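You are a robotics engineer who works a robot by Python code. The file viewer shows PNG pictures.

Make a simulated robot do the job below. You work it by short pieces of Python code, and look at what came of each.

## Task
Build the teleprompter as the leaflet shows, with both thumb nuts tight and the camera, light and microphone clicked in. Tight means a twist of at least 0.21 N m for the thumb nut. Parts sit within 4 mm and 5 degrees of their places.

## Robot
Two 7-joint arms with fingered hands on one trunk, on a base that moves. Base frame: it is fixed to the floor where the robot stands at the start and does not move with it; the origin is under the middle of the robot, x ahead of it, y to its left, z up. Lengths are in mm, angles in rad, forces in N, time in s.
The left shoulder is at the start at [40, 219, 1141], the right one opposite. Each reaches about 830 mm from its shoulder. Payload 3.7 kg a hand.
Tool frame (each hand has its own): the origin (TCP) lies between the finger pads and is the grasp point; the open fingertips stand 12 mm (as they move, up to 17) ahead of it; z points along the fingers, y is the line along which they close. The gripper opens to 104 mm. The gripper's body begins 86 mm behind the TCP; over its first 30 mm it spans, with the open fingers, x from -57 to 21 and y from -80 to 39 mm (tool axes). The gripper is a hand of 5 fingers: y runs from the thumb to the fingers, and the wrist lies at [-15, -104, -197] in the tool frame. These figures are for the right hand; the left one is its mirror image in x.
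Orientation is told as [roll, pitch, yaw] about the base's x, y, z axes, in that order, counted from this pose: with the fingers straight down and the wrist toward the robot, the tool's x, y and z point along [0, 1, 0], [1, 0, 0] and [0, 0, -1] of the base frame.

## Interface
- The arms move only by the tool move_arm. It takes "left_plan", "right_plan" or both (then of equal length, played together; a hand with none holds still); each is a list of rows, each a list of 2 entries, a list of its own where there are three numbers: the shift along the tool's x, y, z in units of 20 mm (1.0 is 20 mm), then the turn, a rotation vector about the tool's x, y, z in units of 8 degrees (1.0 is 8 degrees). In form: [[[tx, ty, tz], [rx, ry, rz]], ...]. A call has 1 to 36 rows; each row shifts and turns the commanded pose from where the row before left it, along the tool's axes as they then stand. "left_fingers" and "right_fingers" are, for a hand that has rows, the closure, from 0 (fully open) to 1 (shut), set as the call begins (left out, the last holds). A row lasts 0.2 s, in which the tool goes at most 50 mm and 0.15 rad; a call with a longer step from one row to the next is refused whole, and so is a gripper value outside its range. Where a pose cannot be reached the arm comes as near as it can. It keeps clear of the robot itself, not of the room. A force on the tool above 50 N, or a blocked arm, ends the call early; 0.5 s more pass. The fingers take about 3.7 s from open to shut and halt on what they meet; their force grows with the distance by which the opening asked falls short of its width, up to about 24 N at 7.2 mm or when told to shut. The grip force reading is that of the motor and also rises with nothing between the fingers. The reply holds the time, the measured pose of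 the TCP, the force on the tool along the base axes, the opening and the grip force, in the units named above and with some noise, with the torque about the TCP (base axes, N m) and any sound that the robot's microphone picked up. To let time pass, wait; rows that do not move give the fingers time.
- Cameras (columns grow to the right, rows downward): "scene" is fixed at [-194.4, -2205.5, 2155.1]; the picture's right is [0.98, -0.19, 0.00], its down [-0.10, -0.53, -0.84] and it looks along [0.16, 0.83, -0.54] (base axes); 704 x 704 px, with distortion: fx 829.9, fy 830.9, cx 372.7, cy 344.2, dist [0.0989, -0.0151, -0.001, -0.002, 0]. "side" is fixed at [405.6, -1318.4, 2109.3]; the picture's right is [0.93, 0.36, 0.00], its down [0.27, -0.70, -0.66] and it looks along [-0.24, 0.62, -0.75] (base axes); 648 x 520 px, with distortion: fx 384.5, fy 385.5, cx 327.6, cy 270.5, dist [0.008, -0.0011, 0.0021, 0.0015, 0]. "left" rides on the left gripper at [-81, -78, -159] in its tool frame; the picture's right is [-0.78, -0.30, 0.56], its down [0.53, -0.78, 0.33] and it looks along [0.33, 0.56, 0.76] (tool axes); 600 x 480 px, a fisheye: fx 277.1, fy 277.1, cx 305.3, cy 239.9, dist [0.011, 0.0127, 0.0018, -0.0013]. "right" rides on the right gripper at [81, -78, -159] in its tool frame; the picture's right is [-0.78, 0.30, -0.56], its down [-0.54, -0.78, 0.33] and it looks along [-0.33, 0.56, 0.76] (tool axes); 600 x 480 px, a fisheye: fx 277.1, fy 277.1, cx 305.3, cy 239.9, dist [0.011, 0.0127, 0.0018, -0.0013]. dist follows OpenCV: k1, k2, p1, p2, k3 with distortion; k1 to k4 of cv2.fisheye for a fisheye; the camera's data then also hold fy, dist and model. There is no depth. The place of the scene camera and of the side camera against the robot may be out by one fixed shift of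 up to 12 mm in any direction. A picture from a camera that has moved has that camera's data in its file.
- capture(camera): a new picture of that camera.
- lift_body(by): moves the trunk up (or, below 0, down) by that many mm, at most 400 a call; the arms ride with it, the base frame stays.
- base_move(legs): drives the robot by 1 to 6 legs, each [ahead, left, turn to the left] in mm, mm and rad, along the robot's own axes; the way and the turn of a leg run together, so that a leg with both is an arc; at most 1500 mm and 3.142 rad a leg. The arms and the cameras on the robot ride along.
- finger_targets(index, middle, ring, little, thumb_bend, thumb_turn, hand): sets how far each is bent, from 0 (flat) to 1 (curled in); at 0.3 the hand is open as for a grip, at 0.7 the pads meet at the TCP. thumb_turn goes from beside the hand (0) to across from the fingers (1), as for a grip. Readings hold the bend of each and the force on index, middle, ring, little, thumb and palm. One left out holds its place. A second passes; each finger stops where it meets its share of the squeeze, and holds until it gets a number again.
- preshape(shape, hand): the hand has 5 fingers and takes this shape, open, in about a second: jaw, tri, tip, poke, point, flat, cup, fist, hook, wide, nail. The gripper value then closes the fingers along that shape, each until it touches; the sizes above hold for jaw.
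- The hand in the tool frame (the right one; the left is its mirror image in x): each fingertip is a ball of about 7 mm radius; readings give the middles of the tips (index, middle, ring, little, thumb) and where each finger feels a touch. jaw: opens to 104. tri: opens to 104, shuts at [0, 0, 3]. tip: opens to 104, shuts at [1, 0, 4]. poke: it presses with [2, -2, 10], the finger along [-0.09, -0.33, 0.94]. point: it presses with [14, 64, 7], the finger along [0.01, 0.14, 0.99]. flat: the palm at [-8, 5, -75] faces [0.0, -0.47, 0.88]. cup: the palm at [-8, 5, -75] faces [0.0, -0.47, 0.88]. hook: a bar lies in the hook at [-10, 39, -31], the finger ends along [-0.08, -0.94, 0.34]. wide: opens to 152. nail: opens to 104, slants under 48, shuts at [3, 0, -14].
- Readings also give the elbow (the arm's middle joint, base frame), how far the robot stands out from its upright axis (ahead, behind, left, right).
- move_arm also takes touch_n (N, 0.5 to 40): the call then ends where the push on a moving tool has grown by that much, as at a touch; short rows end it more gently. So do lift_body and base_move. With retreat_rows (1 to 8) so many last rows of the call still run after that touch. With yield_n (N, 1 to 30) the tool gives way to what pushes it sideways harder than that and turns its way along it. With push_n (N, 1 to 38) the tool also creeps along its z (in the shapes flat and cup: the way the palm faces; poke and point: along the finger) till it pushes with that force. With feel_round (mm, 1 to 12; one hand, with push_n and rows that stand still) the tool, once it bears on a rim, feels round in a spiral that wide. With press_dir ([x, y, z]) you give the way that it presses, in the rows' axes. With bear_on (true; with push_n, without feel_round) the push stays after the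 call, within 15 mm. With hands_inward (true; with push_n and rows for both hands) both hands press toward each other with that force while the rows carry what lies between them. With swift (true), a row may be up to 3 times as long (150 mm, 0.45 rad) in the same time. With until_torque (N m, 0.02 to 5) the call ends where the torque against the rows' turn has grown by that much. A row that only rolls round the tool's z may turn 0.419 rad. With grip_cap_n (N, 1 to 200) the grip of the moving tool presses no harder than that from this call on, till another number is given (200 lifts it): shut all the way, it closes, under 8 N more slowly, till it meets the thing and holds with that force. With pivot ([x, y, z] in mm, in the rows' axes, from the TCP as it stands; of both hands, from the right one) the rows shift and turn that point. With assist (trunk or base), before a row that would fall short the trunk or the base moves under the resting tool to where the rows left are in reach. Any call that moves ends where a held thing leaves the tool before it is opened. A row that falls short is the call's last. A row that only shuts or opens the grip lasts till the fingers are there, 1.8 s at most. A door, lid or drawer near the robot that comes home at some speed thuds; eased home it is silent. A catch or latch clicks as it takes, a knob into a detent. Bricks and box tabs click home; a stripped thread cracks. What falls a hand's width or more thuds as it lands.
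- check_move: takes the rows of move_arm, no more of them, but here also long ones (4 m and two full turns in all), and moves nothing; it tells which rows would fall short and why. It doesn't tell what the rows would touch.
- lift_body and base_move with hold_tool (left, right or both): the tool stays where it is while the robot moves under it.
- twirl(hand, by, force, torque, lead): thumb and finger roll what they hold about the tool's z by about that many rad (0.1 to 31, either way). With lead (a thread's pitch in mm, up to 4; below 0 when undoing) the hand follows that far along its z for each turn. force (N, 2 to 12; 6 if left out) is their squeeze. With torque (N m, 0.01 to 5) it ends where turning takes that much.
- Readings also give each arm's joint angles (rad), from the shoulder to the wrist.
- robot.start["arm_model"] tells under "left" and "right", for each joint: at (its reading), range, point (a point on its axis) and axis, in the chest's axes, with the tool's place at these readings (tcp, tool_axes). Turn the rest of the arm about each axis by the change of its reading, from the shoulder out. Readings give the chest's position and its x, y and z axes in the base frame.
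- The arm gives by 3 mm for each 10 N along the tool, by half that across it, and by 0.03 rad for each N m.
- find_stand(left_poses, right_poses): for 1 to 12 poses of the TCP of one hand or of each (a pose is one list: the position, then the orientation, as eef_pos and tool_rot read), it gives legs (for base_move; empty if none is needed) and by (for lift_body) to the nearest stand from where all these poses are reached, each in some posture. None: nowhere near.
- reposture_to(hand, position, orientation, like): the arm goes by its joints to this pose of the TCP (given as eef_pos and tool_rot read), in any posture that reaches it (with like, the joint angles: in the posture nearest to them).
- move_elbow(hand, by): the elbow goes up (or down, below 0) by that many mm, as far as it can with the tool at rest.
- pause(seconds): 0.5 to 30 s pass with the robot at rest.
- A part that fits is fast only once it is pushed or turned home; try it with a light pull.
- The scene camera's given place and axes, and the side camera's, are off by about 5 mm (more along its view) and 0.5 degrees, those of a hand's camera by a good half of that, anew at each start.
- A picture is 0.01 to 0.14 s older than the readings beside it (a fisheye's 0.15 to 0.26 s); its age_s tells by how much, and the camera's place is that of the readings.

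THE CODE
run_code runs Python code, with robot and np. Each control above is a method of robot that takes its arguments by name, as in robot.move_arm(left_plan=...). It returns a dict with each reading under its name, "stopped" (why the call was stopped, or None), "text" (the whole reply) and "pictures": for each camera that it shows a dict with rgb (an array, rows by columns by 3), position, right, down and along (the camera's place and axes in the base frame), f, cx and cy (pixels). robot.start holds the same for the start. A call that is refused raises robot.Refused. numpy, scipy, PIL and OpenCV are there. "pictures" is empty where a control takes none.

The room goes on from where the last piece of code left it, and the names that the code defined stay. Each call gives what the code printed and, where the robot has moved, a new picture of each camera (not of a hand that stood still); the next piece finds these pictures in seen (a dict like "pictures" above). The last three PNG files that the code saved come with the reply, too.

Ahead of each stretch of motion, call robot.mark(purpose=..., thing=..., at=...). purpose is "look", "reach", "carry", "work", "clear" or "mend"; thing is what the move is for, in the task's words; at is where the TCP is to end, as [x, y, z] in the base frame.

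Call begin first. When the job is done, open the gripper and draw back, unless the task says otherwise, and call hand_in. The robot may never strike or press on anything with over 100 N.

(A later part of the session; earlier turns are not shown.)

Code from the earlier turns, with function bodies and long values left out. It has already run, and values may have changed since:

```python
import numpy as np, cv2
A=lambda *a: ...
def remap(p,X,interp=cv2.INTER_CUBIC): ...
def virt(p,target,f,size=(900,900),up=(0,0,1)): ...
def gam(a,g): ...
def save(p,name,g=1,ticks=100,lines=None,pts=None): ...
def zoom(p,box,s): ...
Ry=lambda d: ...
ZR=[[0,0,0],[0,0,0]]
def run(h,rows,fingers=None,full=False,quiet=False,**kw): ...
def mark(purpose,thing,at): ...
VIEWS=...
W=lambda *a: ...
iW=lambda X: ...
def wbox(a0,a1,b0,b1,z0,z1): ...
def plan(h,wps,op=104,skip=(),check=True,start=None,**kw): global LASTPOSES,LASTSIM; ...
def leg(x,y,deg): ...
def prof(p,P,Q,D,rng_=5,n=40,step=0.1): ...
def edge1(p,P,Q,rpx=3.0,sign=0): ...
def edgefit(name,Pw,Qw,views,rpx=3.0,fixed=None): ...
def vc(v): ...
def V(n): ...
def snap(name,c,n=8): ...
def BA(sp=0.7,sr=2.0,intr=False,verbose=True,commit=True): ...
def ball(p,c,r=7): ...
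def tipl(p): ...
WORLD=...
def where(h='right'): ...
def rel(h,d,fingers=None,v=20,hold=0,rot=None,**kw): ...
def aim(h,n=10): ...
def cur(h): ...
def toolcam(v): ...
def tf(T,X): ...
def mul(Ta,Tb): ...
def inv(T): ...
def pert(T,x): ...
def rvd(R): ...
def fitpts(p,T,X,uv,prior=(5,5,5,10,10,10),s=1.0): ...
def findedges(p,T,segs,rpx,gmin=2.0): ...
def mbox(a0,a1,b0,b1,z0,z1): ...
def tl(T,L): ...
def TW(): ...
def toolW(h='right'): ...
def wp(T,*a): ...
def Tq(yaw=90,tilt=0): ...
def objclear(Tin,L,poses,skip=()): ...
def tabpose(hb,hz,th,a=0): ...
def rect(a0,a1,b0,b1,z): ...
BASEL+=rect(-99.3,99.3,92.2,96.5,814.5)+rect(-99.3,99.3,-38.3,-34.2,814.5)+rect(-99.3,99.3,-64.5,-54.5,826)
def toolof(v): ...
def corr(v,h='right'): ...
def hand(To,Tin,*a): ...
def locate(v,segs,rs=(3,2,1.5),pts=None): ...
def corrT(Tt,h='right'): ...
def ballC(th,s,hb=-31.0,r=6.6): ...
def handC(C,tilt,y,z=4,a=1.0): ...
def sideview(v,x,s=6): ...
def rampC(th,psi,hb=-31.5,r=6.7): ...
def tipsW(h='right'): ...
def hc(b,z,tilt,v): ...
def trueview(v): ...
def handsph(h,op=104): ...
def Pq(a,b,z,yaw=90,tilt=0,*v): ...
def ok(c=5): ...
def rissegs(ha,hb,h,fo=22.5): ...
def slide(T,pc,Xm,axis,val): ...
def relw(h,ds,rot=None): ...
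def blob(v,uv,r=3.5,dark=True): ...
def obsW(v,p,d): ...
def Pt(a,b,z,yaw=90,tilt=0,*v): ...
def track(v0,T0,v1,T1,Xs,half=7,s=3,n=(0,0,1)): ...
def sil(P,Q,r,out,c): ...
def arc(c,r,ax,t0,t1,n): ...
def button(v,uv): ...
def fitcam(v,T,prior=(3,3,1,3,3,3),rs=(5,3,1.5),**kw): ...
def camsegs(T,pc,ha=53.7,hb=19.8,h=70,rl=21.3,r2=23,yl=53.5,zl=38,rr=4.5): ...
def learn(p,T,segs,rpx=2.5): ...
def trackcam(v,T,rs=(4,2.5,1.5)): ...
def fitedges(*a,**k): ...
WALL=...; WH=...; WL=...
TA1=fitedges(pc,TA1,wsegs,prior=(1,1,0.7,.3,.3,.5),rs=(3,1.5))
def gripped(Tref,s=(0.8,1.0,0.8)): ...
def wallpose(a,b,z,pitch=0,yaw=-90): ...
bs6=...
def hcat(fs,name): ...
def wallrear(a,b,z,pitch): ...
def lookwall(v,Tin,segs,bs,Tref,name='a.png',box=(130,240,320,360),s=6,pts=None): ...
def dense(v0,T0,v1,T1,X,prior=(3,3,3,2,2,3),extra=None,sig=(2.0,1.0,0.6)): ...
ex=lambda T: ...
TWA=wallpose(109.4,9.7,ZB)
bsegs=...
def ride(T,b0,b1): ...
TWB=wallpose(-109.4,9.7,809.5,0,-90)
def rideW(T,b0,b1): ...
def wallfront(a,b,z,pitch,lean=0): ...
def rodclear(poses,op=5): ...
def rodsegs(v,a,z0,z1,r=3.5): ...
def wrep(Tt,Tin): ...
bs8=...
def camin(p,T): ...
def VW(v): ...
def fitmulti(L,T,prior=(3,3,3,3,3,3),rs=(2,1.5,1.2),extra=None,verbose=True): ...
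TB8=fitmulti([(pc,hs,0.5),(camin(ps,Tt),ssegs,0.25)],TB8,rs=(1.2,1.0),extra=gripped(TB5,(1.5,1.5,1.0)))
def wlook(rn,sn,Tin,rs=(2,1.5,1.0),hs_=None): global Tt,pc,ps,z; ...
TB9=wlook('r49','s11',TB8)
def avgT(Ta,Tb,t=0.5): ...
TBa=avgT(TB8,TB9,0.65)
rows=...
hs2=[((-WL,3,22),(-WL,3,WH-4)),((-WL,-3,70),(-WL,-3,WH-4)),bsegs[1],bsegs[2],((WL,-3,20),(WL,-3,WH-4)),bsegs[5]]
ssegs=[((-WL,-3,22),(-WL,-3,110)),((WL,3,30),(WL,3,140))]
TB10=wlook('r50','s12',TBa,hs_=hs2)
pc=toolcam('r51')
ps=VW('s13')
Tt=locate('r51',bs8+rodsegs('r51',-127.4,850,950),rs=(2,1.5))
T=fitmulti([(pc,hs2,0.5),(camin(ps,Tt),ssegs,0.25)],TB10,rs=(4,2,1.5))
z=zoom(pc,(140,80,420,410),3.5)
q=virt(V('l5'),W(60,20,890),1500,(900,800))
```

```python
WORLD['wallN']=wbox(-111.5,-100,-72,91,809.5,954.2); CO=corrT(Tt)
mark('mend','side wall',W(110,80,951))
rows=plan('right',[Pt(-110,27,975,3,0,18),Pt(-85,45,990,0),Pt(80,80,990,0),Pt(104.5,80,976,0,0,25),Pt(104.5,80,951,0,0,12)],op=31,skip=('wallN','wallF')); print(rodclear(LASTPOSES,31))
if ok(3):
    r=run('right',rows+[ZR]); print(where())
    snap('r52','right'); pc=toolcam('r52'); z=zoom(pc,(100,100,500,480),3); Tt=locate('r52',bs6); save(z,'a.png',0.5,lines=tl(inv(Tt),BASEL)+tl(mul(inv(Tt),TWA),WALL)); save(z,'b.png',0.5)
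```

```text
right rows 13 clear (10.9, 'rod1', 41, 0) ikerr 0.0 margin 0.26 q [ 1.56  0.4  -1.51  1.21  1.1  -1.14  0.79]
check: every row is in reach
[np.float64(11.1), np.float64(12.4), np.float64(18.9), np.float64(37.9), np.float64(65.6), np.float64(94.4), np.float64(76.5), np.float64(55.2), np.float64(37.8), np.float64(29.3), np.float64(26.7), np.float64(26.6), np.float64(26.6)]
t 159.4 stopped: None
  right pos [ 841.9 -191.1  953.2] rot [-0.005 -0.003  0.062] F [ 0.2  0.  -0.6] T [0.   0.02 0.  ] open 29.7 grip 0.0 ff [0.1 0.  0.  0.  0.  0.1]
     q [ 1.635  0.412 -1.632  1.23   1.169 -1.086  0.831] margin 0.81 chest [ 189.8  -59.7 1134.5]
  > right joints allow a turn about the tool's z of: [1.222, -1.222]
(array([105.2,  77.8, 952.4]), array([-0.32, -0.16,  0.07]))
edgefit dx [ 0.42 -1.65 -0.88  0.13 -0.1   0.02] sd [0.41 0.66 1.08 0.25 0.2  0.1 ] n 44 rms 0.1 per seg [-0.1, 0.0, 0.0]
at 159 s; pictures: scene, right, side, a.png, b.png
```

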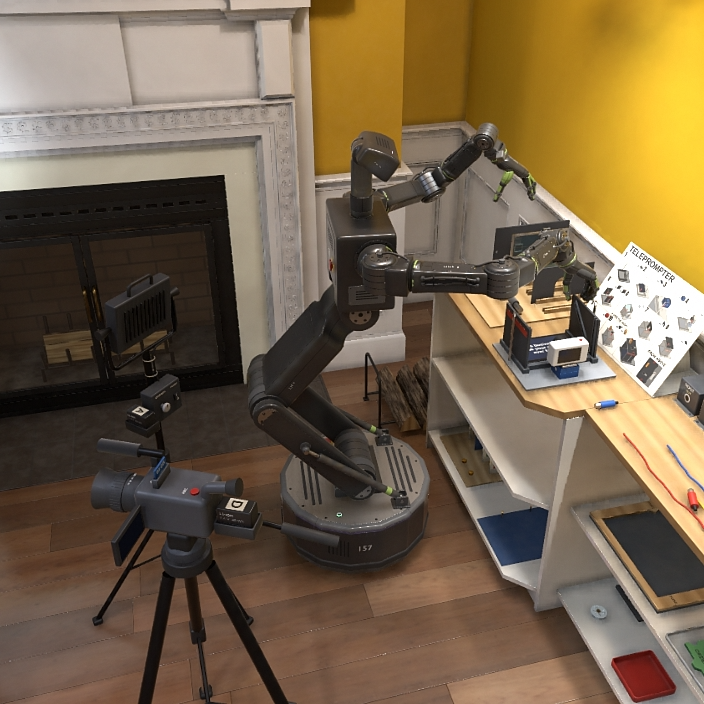

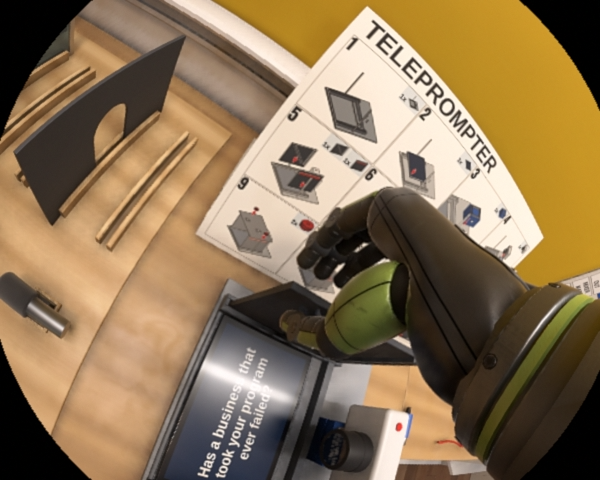

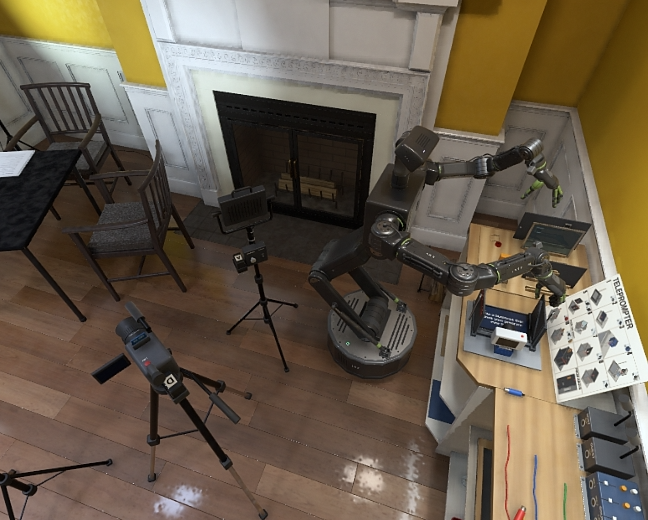

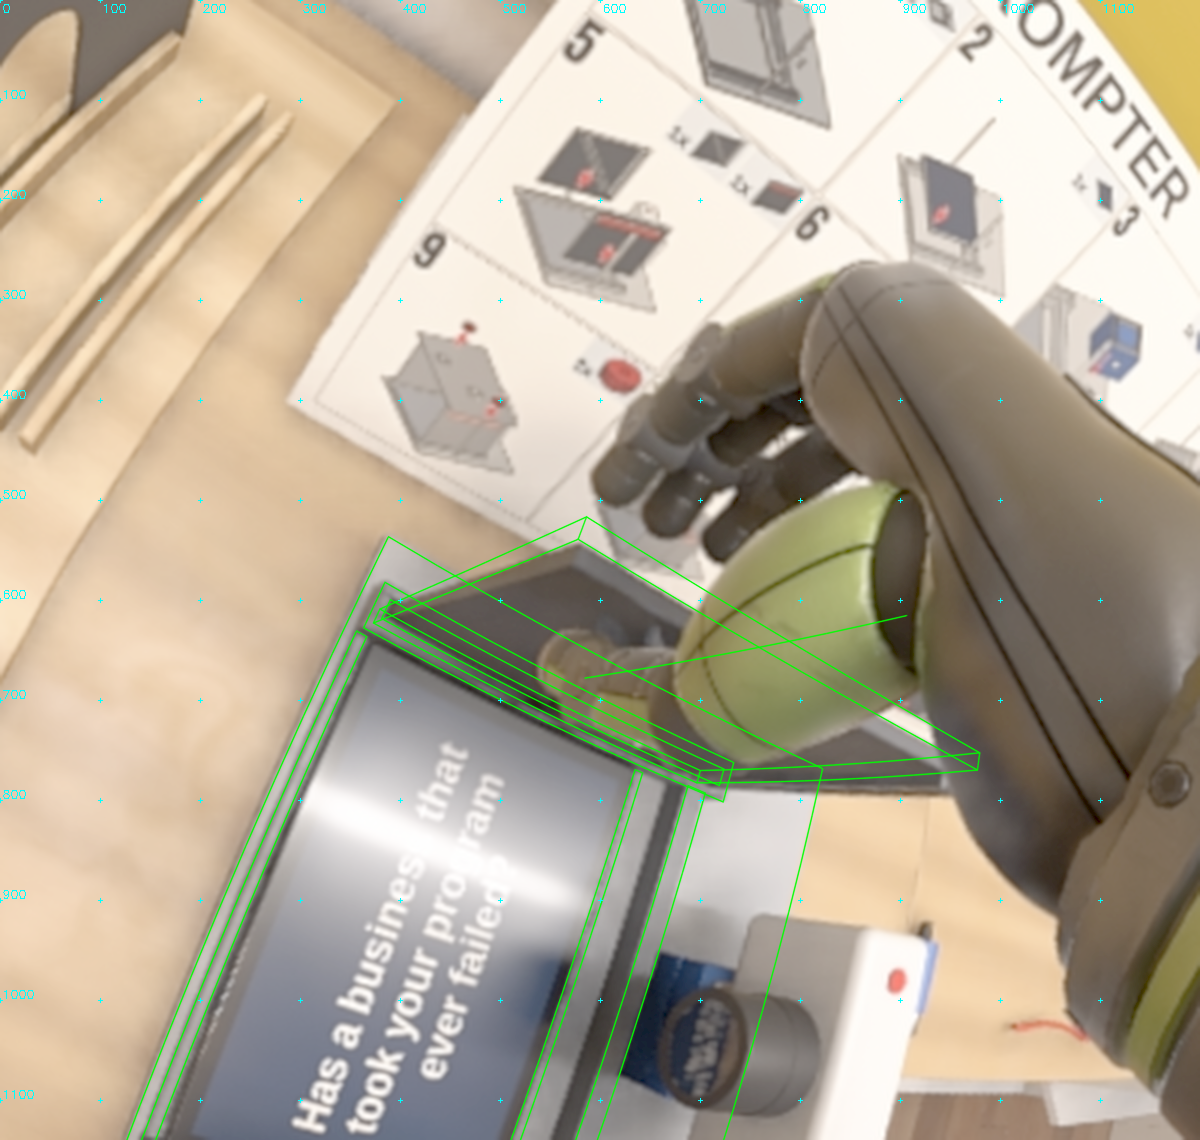

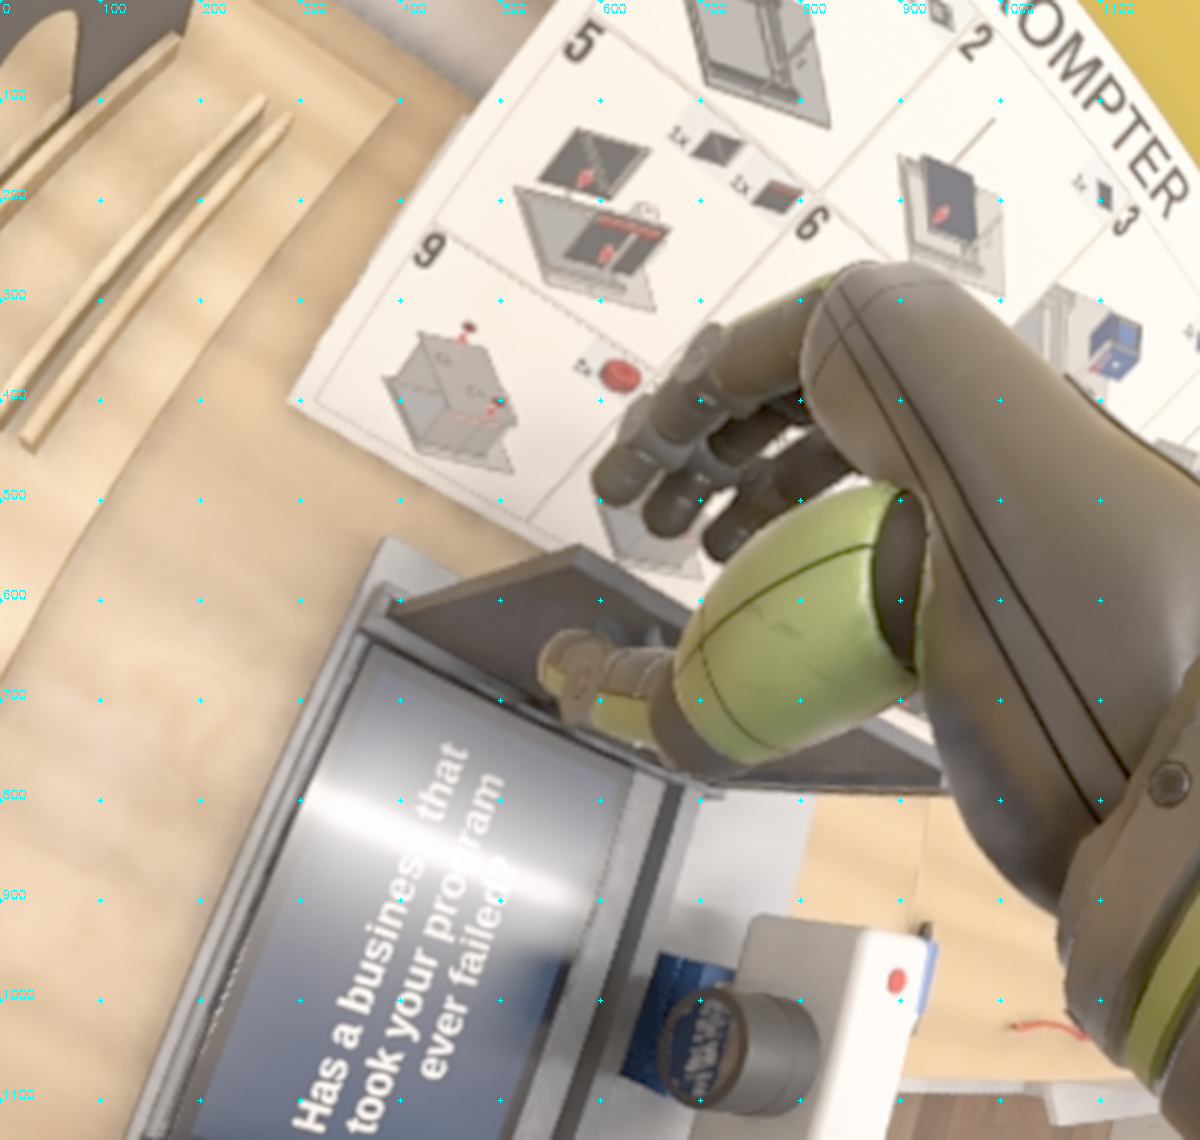

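```python
print(Tt[0])
r=rel('right',(111.2-Tt[0][0],0,0),fingers=0.96,v=2.5,hold=3,grip_cap_n=3,full=True)
snap('r53','right'); snap('s14','scene'); snap('l6','left'); pc=toolcam('r53'); z=zoom(pc,(190,230,450,420),4.5); Tt=locate('r53',bs6); save(z,'a.png',0.5,lines=tl(mul(inv(Tt),TWA),WALL))
q=virt(V('s14'),W(0,0,890),7000,(1000,700)); save(q,'b.png',0.6,lines=tl(mul(TW(),TWB),WALL)+tl(mul(TW(),TWA),WALL))
q=virt(V('l6'),W(100,20,890),1500,(600,700)); save(q,'c.png',0.6,lines=tl(mul(TW(),TWA),WALL)+tl(TW(),BASEL))
```

```text
[106.906  77.334 951.525]
t 161.8 stopped: None
  right pos [ 844.5 -189.3  953. ] rot [-0.005 -0.002  0.063] F [-0.3 -0.4  0.2] T [0.03 0.   0.04] open 6.9 grip 2.9 ff [0.6 0.1 1.2 0.1 1.9 0.1]
     q [ 1.634  0.407 -1.63   1.218  1.171 -1.082  0.824] margin 0.81 chest [ 189.8  -59.7 1134.5]
     tips [[5.7, 8.3, 3.2], [-10.9, 10.3, 4.2], [-27.4, 8.0, 0.8], [-42.9, 7.0, -12.1], [0.3, -9.8, 2.1]] bend [0.7  0.68 0.69 0.71 0.67 1.  ]
  > left_mean force: [0.06, 0.1, 0.04]
  > right_mean force: [-0.22, 0.52, 0.38]
  > right_touch: [[6.3, 3.4, 3.2], -, [-27.7, 1.7, -0.7], -, [0.3, -2.9, 1.9]]
  > right joints allow a turn about the tool's z of: [1.222, -1.222]
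edgefit dx [ 0.92 -0.03 -1.51 -0.01 -0.16 -0.05] sd [0.42 0.6  1.18 0.23 0.22 0.1 ] n 45 rms 0.14 per seg [-0.1, 0.0, -0.0]
at 162 s; pictures: scene, right, side, a.png, b.png, c.png
```

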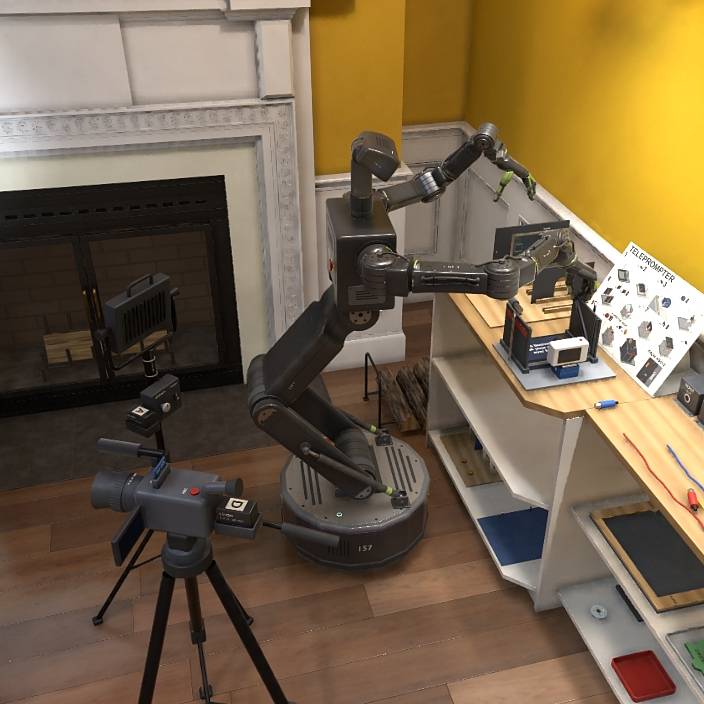

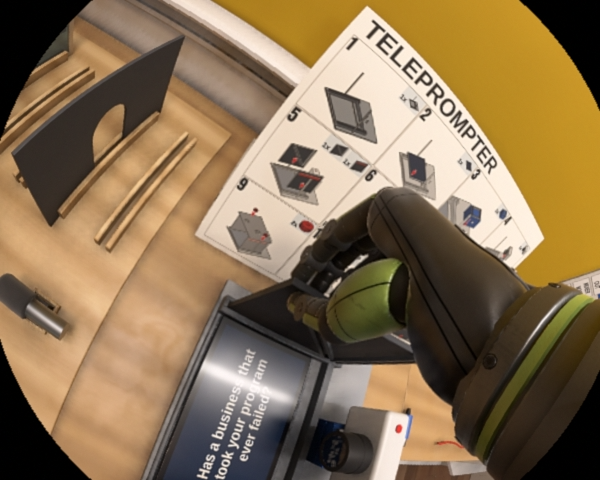

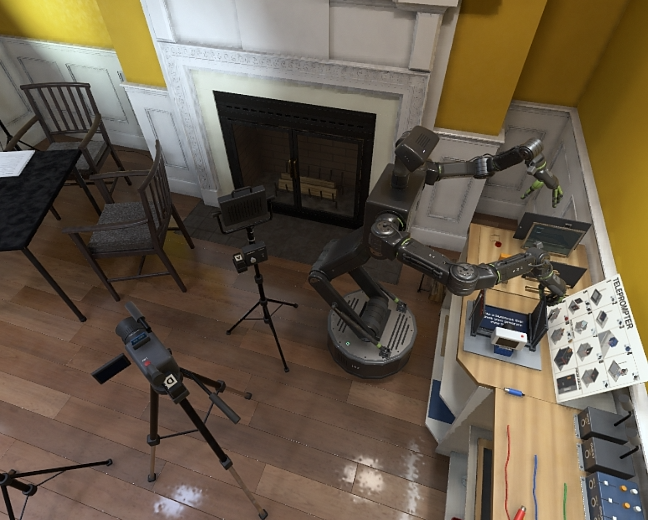

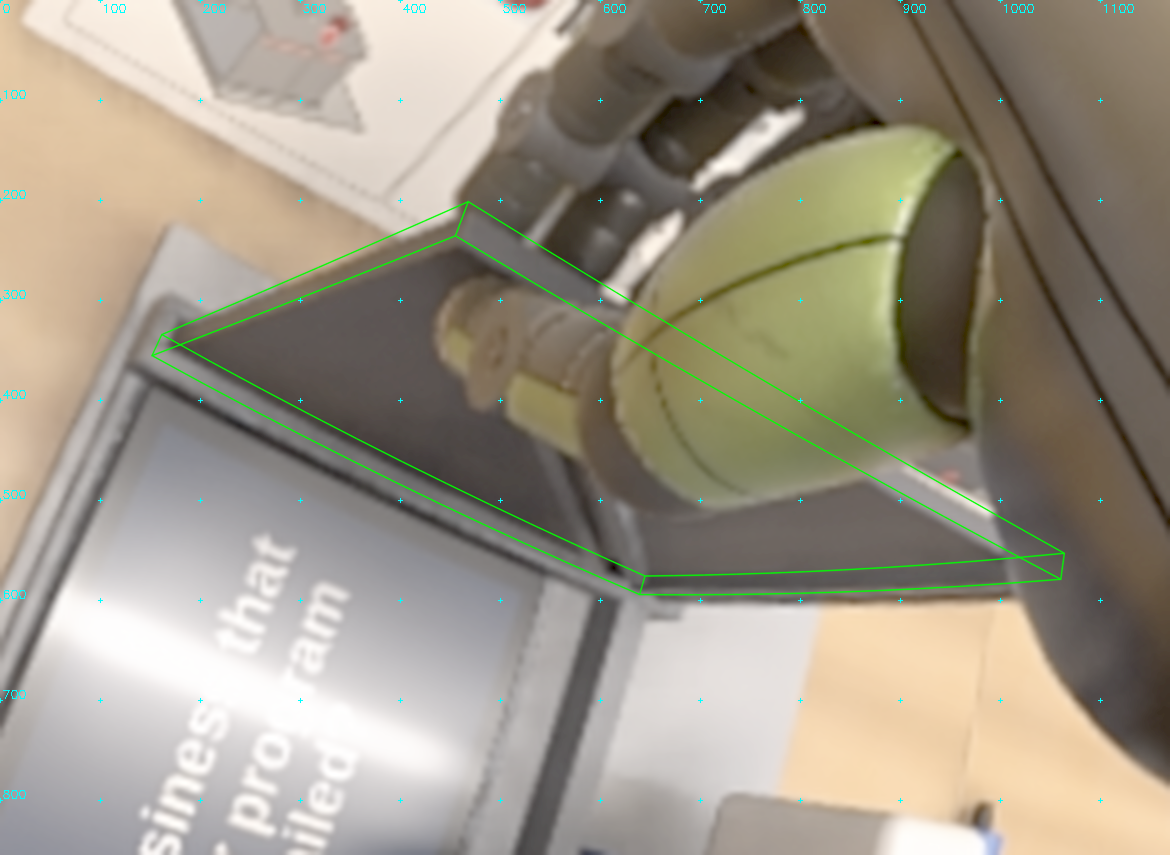

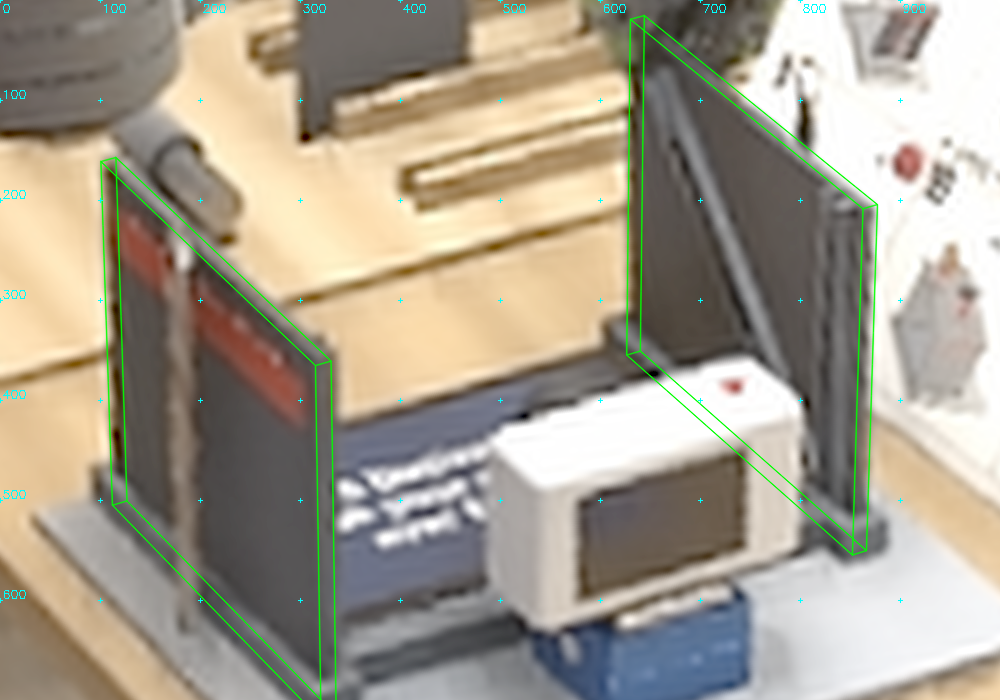

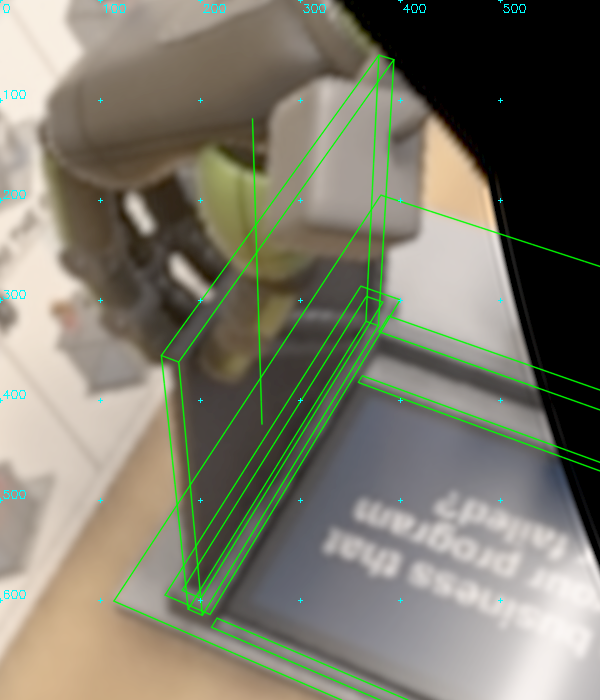

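```python
r=rel('right',(2.3,0,0),v=2,hold=1,quiet=True)
mark('clear','side wall',W(110,85,985))
r=run('right',[ZR]*3,0.7)
snap('r54','right'); snap('s15','scene'); snap('l7','left'); pc=toolcam('r54'); z=zoom(pc,(190,230,450,420),4.5); Tt=locate('r54',bs6); save(z,'a.png',0.5,lines=tl(mul(inv(Tt),TWA),WALL)); print(Tt[0],where())
q=virt(V('s15'),W(0,0,890),7000,(1000,700)); save(q,'b.png',0.6,lines=tl(mul(TW(),TWB),WALL)+tl(mul(TW(),TWA),WALL))
q=virt(V('l7'),W(100,20,890),1500,(600,700)); save(q,'c.png',0.6,lines=tl(mul(TW(),TWA),WALL)+tl(TW(),BASEL))
```

```text
t 164.8 stopped: None
  right pos [ 848.1 -189.6  952. ] rot [-0.005 -0.002  0.063] F [-0.4 -0.2 -0.2] T [ 0.02 -0.01  0.01] open 29.4 grip 0.0 ff [0.  0.  0.1 0.  0.  0. ]
     q [ 1.63   0.394 -1.627  1.192  1.175 -1.079  0.81 ] margin 0.8 chest [ 189.9  -59.7 1134.5]
  > left_mean force: [-0.19, 0.1, 0.04]
  > right_mean force: [-0.02, -0.03, 0.12]
  > right joints allow a turn about the tool's z of: [1.222, -1.047]
edgefit dx [ 0.75 -1.16 -1.38  0.06 -0.16  0.02] sd [0.42 0.62 1.17 0.23 0.22 0.1 ] n 44 rms 0.17 per seg [-0.1, 0.0, 0.0]
[113.098  77.309 951.037] (array([111.9,  78.1, 952.4]), array([-0.28, -0.07,  0.06]))
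at 165 s; pictures: scene, right, side, a.png, b.png, c.png
```

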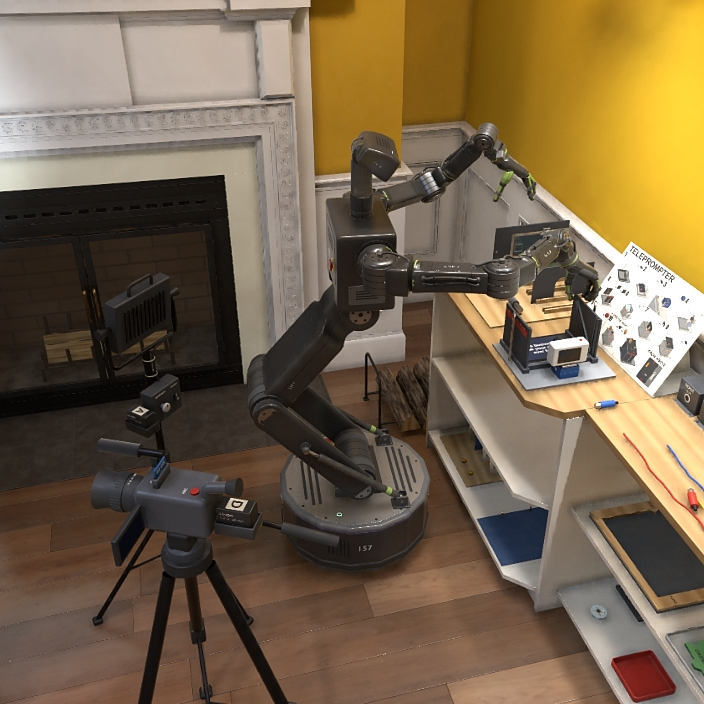

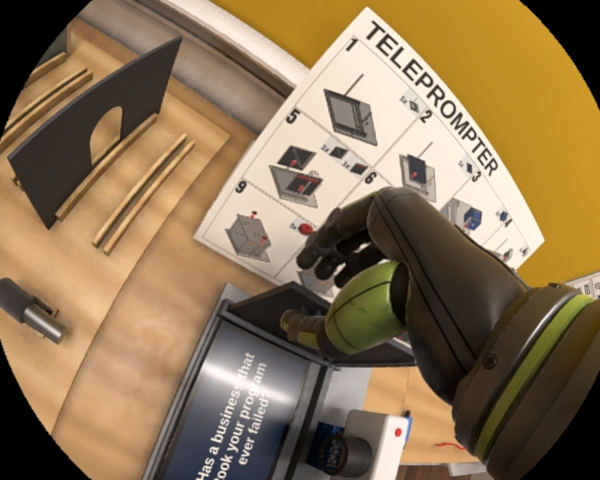

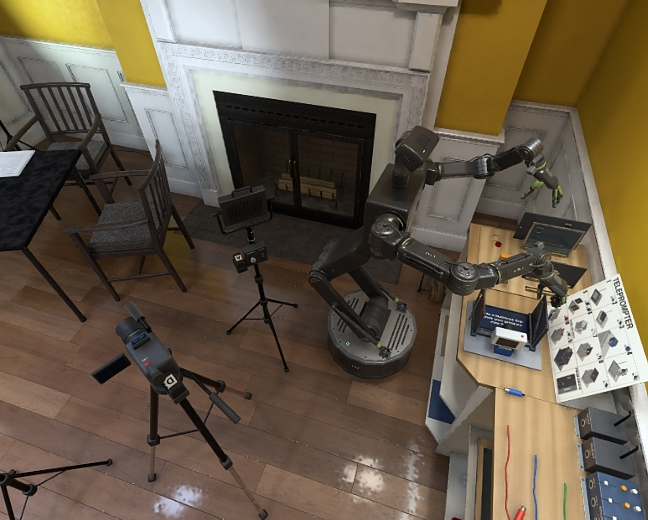

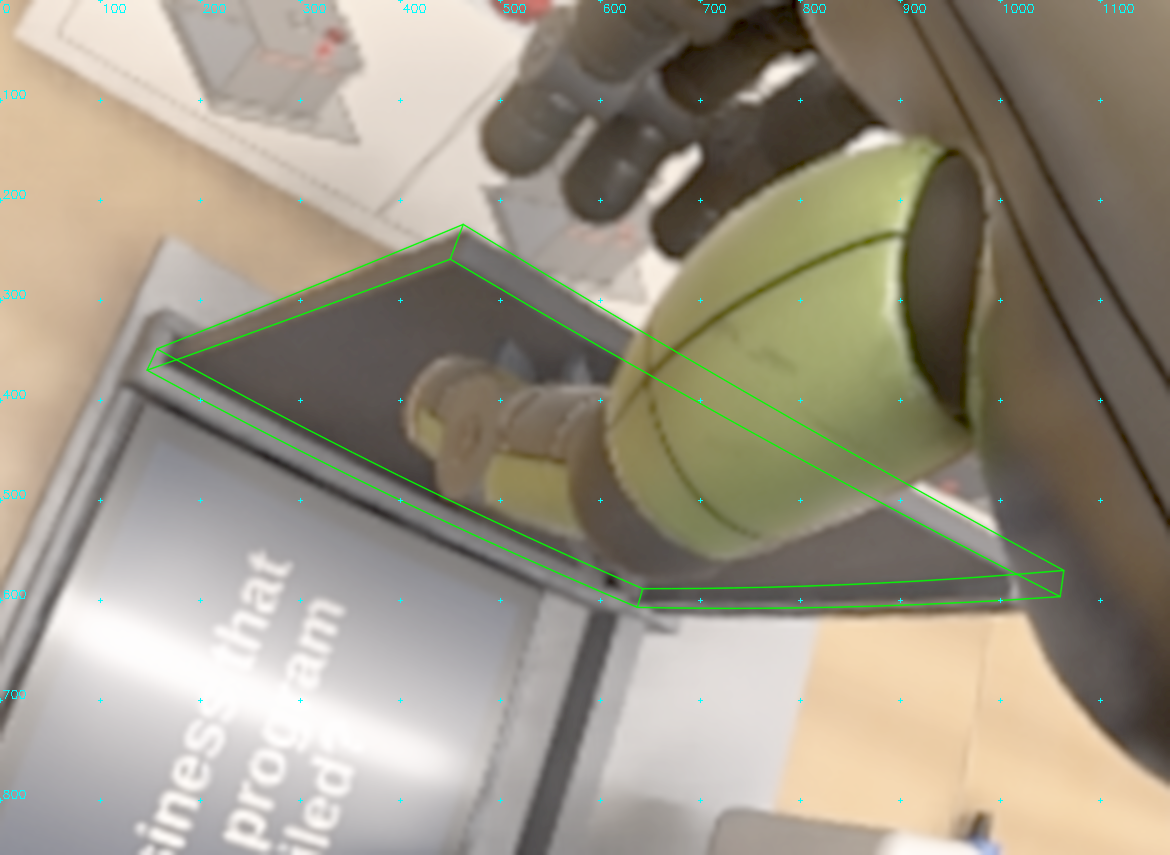

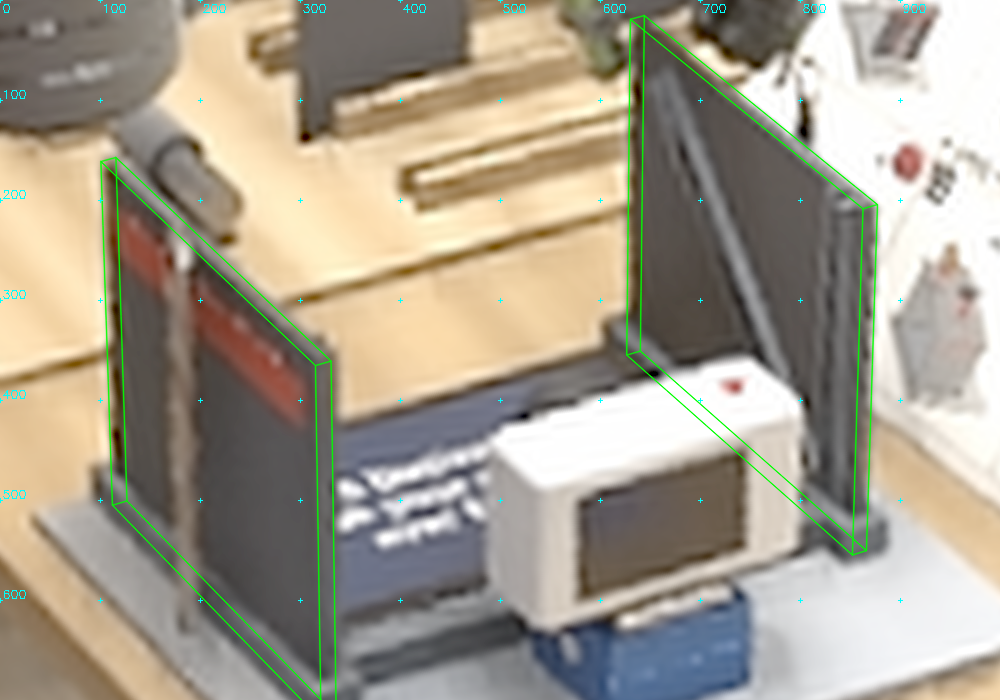

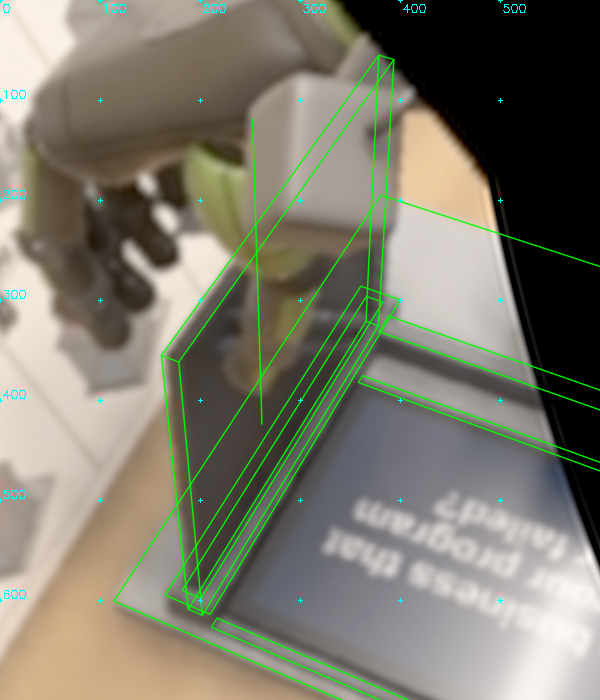

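```python
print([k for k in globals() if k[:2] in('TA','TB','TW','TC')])
for v in VIEWS:
    if v[0] in 'rl': print(v,iW(V(v)['position']).round(0).tolist(),end='; ')
ims=[cv2.resize(np.clip(VIEWS['r%d'%i]['rgb'],0,255).astype(np.uint8),(300,240),interpolation=cv2.INTER_AREA) for i in range(24,44)]
for i,im in enumerate(ims): cv2.putText(im,'r%d'%(24+i),(2,20),0,0.7,(0,255,255),2)
save(np.vstack([np.hstack(ims[i:i+5]) for i in range(0,20,5)]),'a.png',0.7,ticks=0)
```

```text
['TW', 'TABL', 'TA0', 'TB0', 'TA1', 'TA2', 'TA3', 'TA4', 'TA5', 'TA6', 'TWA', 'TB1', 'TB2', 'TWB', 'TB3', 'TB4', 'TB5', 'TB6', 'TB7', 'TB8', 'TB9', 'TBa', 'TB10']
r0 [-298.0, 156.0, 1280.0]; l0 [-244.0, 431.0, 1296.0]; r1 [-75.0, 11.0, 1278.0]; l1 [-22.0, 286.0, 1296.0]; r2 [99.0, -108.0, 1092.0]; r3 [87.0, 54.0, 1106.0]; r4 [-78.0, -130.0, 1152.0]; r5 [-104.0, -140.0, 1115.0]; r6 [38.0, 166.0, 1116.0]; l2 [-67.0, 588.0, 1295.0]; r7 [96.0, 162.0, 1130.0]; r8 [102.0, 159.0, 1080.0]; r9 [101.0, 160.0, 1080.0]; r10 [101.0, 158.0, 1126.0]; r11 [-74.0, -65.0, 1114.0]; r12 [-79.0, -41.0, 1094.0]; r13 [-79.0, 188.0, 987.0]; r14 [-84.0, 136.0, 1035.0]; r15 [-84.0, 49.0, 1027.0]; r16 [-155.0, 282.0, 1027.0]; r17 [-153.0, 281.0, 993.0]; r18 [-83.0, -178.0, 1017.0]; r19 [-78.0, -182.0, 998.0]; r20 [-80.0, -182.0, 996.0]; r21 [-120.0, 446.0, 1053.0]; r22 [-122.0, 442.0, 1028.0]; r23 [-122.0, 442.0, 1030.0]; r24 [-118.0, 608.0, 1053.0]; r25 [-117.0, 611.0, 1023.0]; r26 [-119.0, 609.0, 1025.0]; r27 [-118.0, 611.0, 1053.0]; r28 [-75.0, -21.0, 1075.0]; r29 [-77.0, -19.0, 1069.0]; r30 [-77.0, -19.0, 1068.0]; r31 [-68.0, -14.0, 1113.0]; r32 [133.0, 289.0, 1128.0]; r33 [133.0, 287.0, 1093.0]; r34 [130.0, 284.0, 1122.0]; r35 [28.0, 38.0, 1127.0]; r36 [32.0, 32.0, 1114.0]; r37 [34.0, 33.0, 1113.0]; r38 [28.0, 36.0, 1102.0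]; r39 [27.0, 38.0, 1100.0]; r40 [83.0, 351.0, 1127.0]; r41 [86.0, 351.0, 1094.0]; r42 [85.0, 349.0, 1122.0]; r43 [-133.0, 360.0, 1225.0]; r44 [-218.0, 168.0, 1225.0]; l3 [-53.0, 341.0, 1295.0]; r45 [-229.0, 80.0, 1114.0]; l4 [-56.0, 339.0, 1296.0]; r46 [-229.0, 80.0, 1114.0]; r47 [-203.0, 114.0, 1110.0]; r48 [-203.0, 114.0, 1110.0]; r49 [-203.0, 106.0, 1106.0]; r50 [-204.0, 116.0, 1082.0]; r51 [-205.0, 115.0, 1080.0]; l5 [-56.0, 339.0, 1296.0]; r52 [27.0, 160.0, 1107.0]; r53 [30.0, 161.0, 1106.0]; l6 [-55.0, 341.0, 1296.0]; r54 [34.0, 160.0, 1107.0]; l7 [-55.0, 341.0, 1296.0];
at 165 s; pictures: a.png
```

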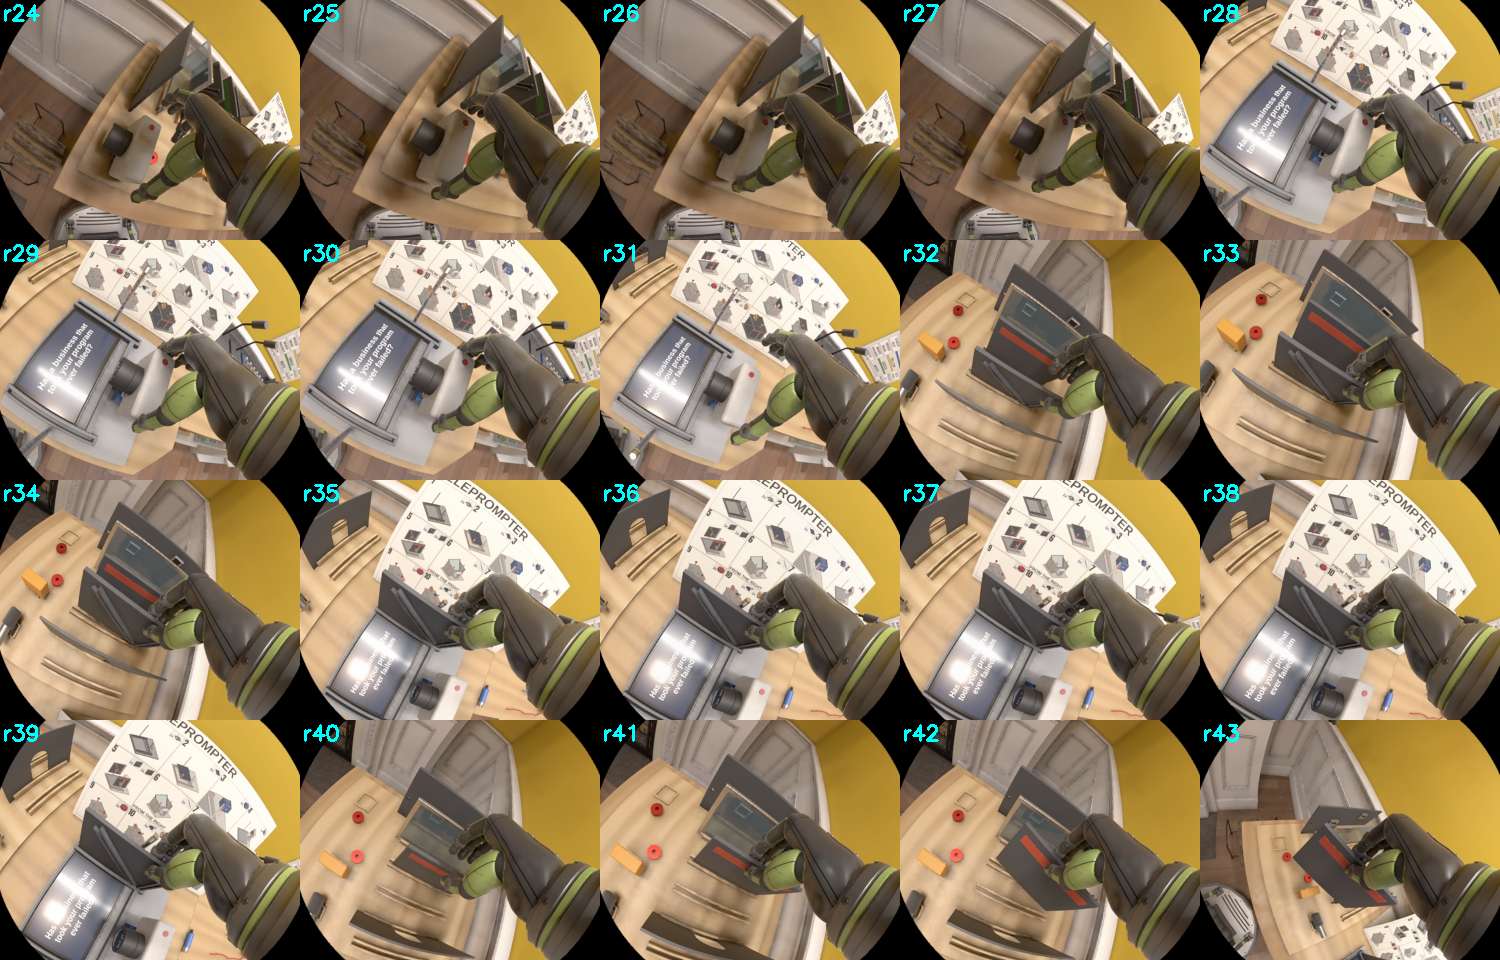

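```python
def face(p,T,o,ex,ey,x0,x1,y0,y1,s,g=0.5,grid=10,gain=1):
    xs=x0+np.arange(int((x1-x0)*s))/s; ys=y1-np.arange(int((y1-y0)*s))/s; u,v=np.meshgrid(xs,ys)
    a=gam(remap(p,tf(T,A(o)+u[...,None]*A(ex)+v[...,None]*A(ey)),cv2.INTER_LANCZOS4)*float(gain),g).copy()
    for x in np.arange(np.ceil(x0/grid)*grid,x1,grid):
        cv2.putText(a,'%g'%x,(int((x-x0)*s)-8,10),0,0.35,(0,255,255),1)
        for y in np.arange(np.ceil(y0/grid)*grid,y1,grid): cv2.drawMarker(a,(int(round((x-x0)*s)),int(round((y1-y)*s))),(0,255,255),0,4,1)
    for y in np.arange(np.ceil(y0/grid)*grid,y1,grid): cv2.putText(a,'%g'%y,(1,int((y1-y)*s)+4),0,0.35,(0,255,255),1)
    return a
for n in ['TA1','TA2','TA3','TA4','TA5','TA6']: print(n,globals()[n][0],rvd(globals()[n][1]@TA1[1].T))
asg=[s for s in bsegs]
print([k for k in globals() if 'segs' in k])
T33=fitedges(toolcam('r33'),TA1,[bsegs[0],bsegs[1],bsegs[2],((WL,-3,20),(WL,-3,80))],rs=(3,2,1.5),extra=gripped(TA1))
im1=face(toolcam('r33'),T33,(0,-3,0),(1,0,0),(0,0,1),-90,90,-5,155,5,gain=2)
Tl=(A(110.3,9.7,809.5),Ry(-2.8)@TWA[1]); p=camin(toolcam('r51'),inv(locate('r51',bs8+rodsegs('r51',-127.4,850,900),rs=(2,1.5))))
Tl=fitedges(p,Tl,[((-WL,-3,25),(-WL,-3,140)),((-78,3,WH),(50,3,WH))],prior=(0.5,0.5,0.3,1,0.1,0.2),rs=(2,1.5))
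im2=face(p,Tl,(0,-8,0),(1,0,0),(0,0,1),-90,90,-5,155,5,gain=2)
save(im1,'a.png',ticks=0); save(im2,'b.png',ticks=0)
save(gam(np.clip(zoom(toolcam('r33'),(110,160,260,310),7)['rgb']*2.0,0,255),0.6),'c.png')
```

```text
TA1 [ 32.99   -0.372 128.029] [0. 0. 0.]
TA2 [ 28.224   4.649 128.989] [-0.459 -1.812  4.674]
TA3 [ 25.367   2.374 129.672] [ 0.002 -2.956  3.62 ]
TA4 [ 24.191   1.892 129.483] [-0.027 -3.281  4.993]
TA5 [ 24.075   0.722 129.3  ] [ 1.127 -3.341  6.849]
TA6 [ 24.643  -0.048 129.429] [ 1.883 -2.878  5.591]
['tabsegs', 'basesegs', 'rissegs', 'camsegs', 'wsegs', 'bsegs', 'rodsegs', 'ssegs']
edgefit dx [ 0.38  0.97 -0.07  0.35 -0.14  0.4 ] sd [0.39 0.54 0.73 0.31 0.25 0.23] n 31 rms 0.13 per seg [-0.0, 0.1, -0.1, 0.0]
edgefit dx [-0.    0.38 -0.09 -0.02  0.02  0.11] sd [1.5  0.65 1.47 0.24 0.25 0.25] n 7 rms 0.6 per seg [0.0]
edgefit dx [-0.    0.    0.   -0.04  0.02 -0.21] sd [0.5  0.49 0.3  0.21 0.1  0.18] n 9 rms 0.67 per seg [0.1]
at 165 s; pictures: a.png, b.png, c.png
```

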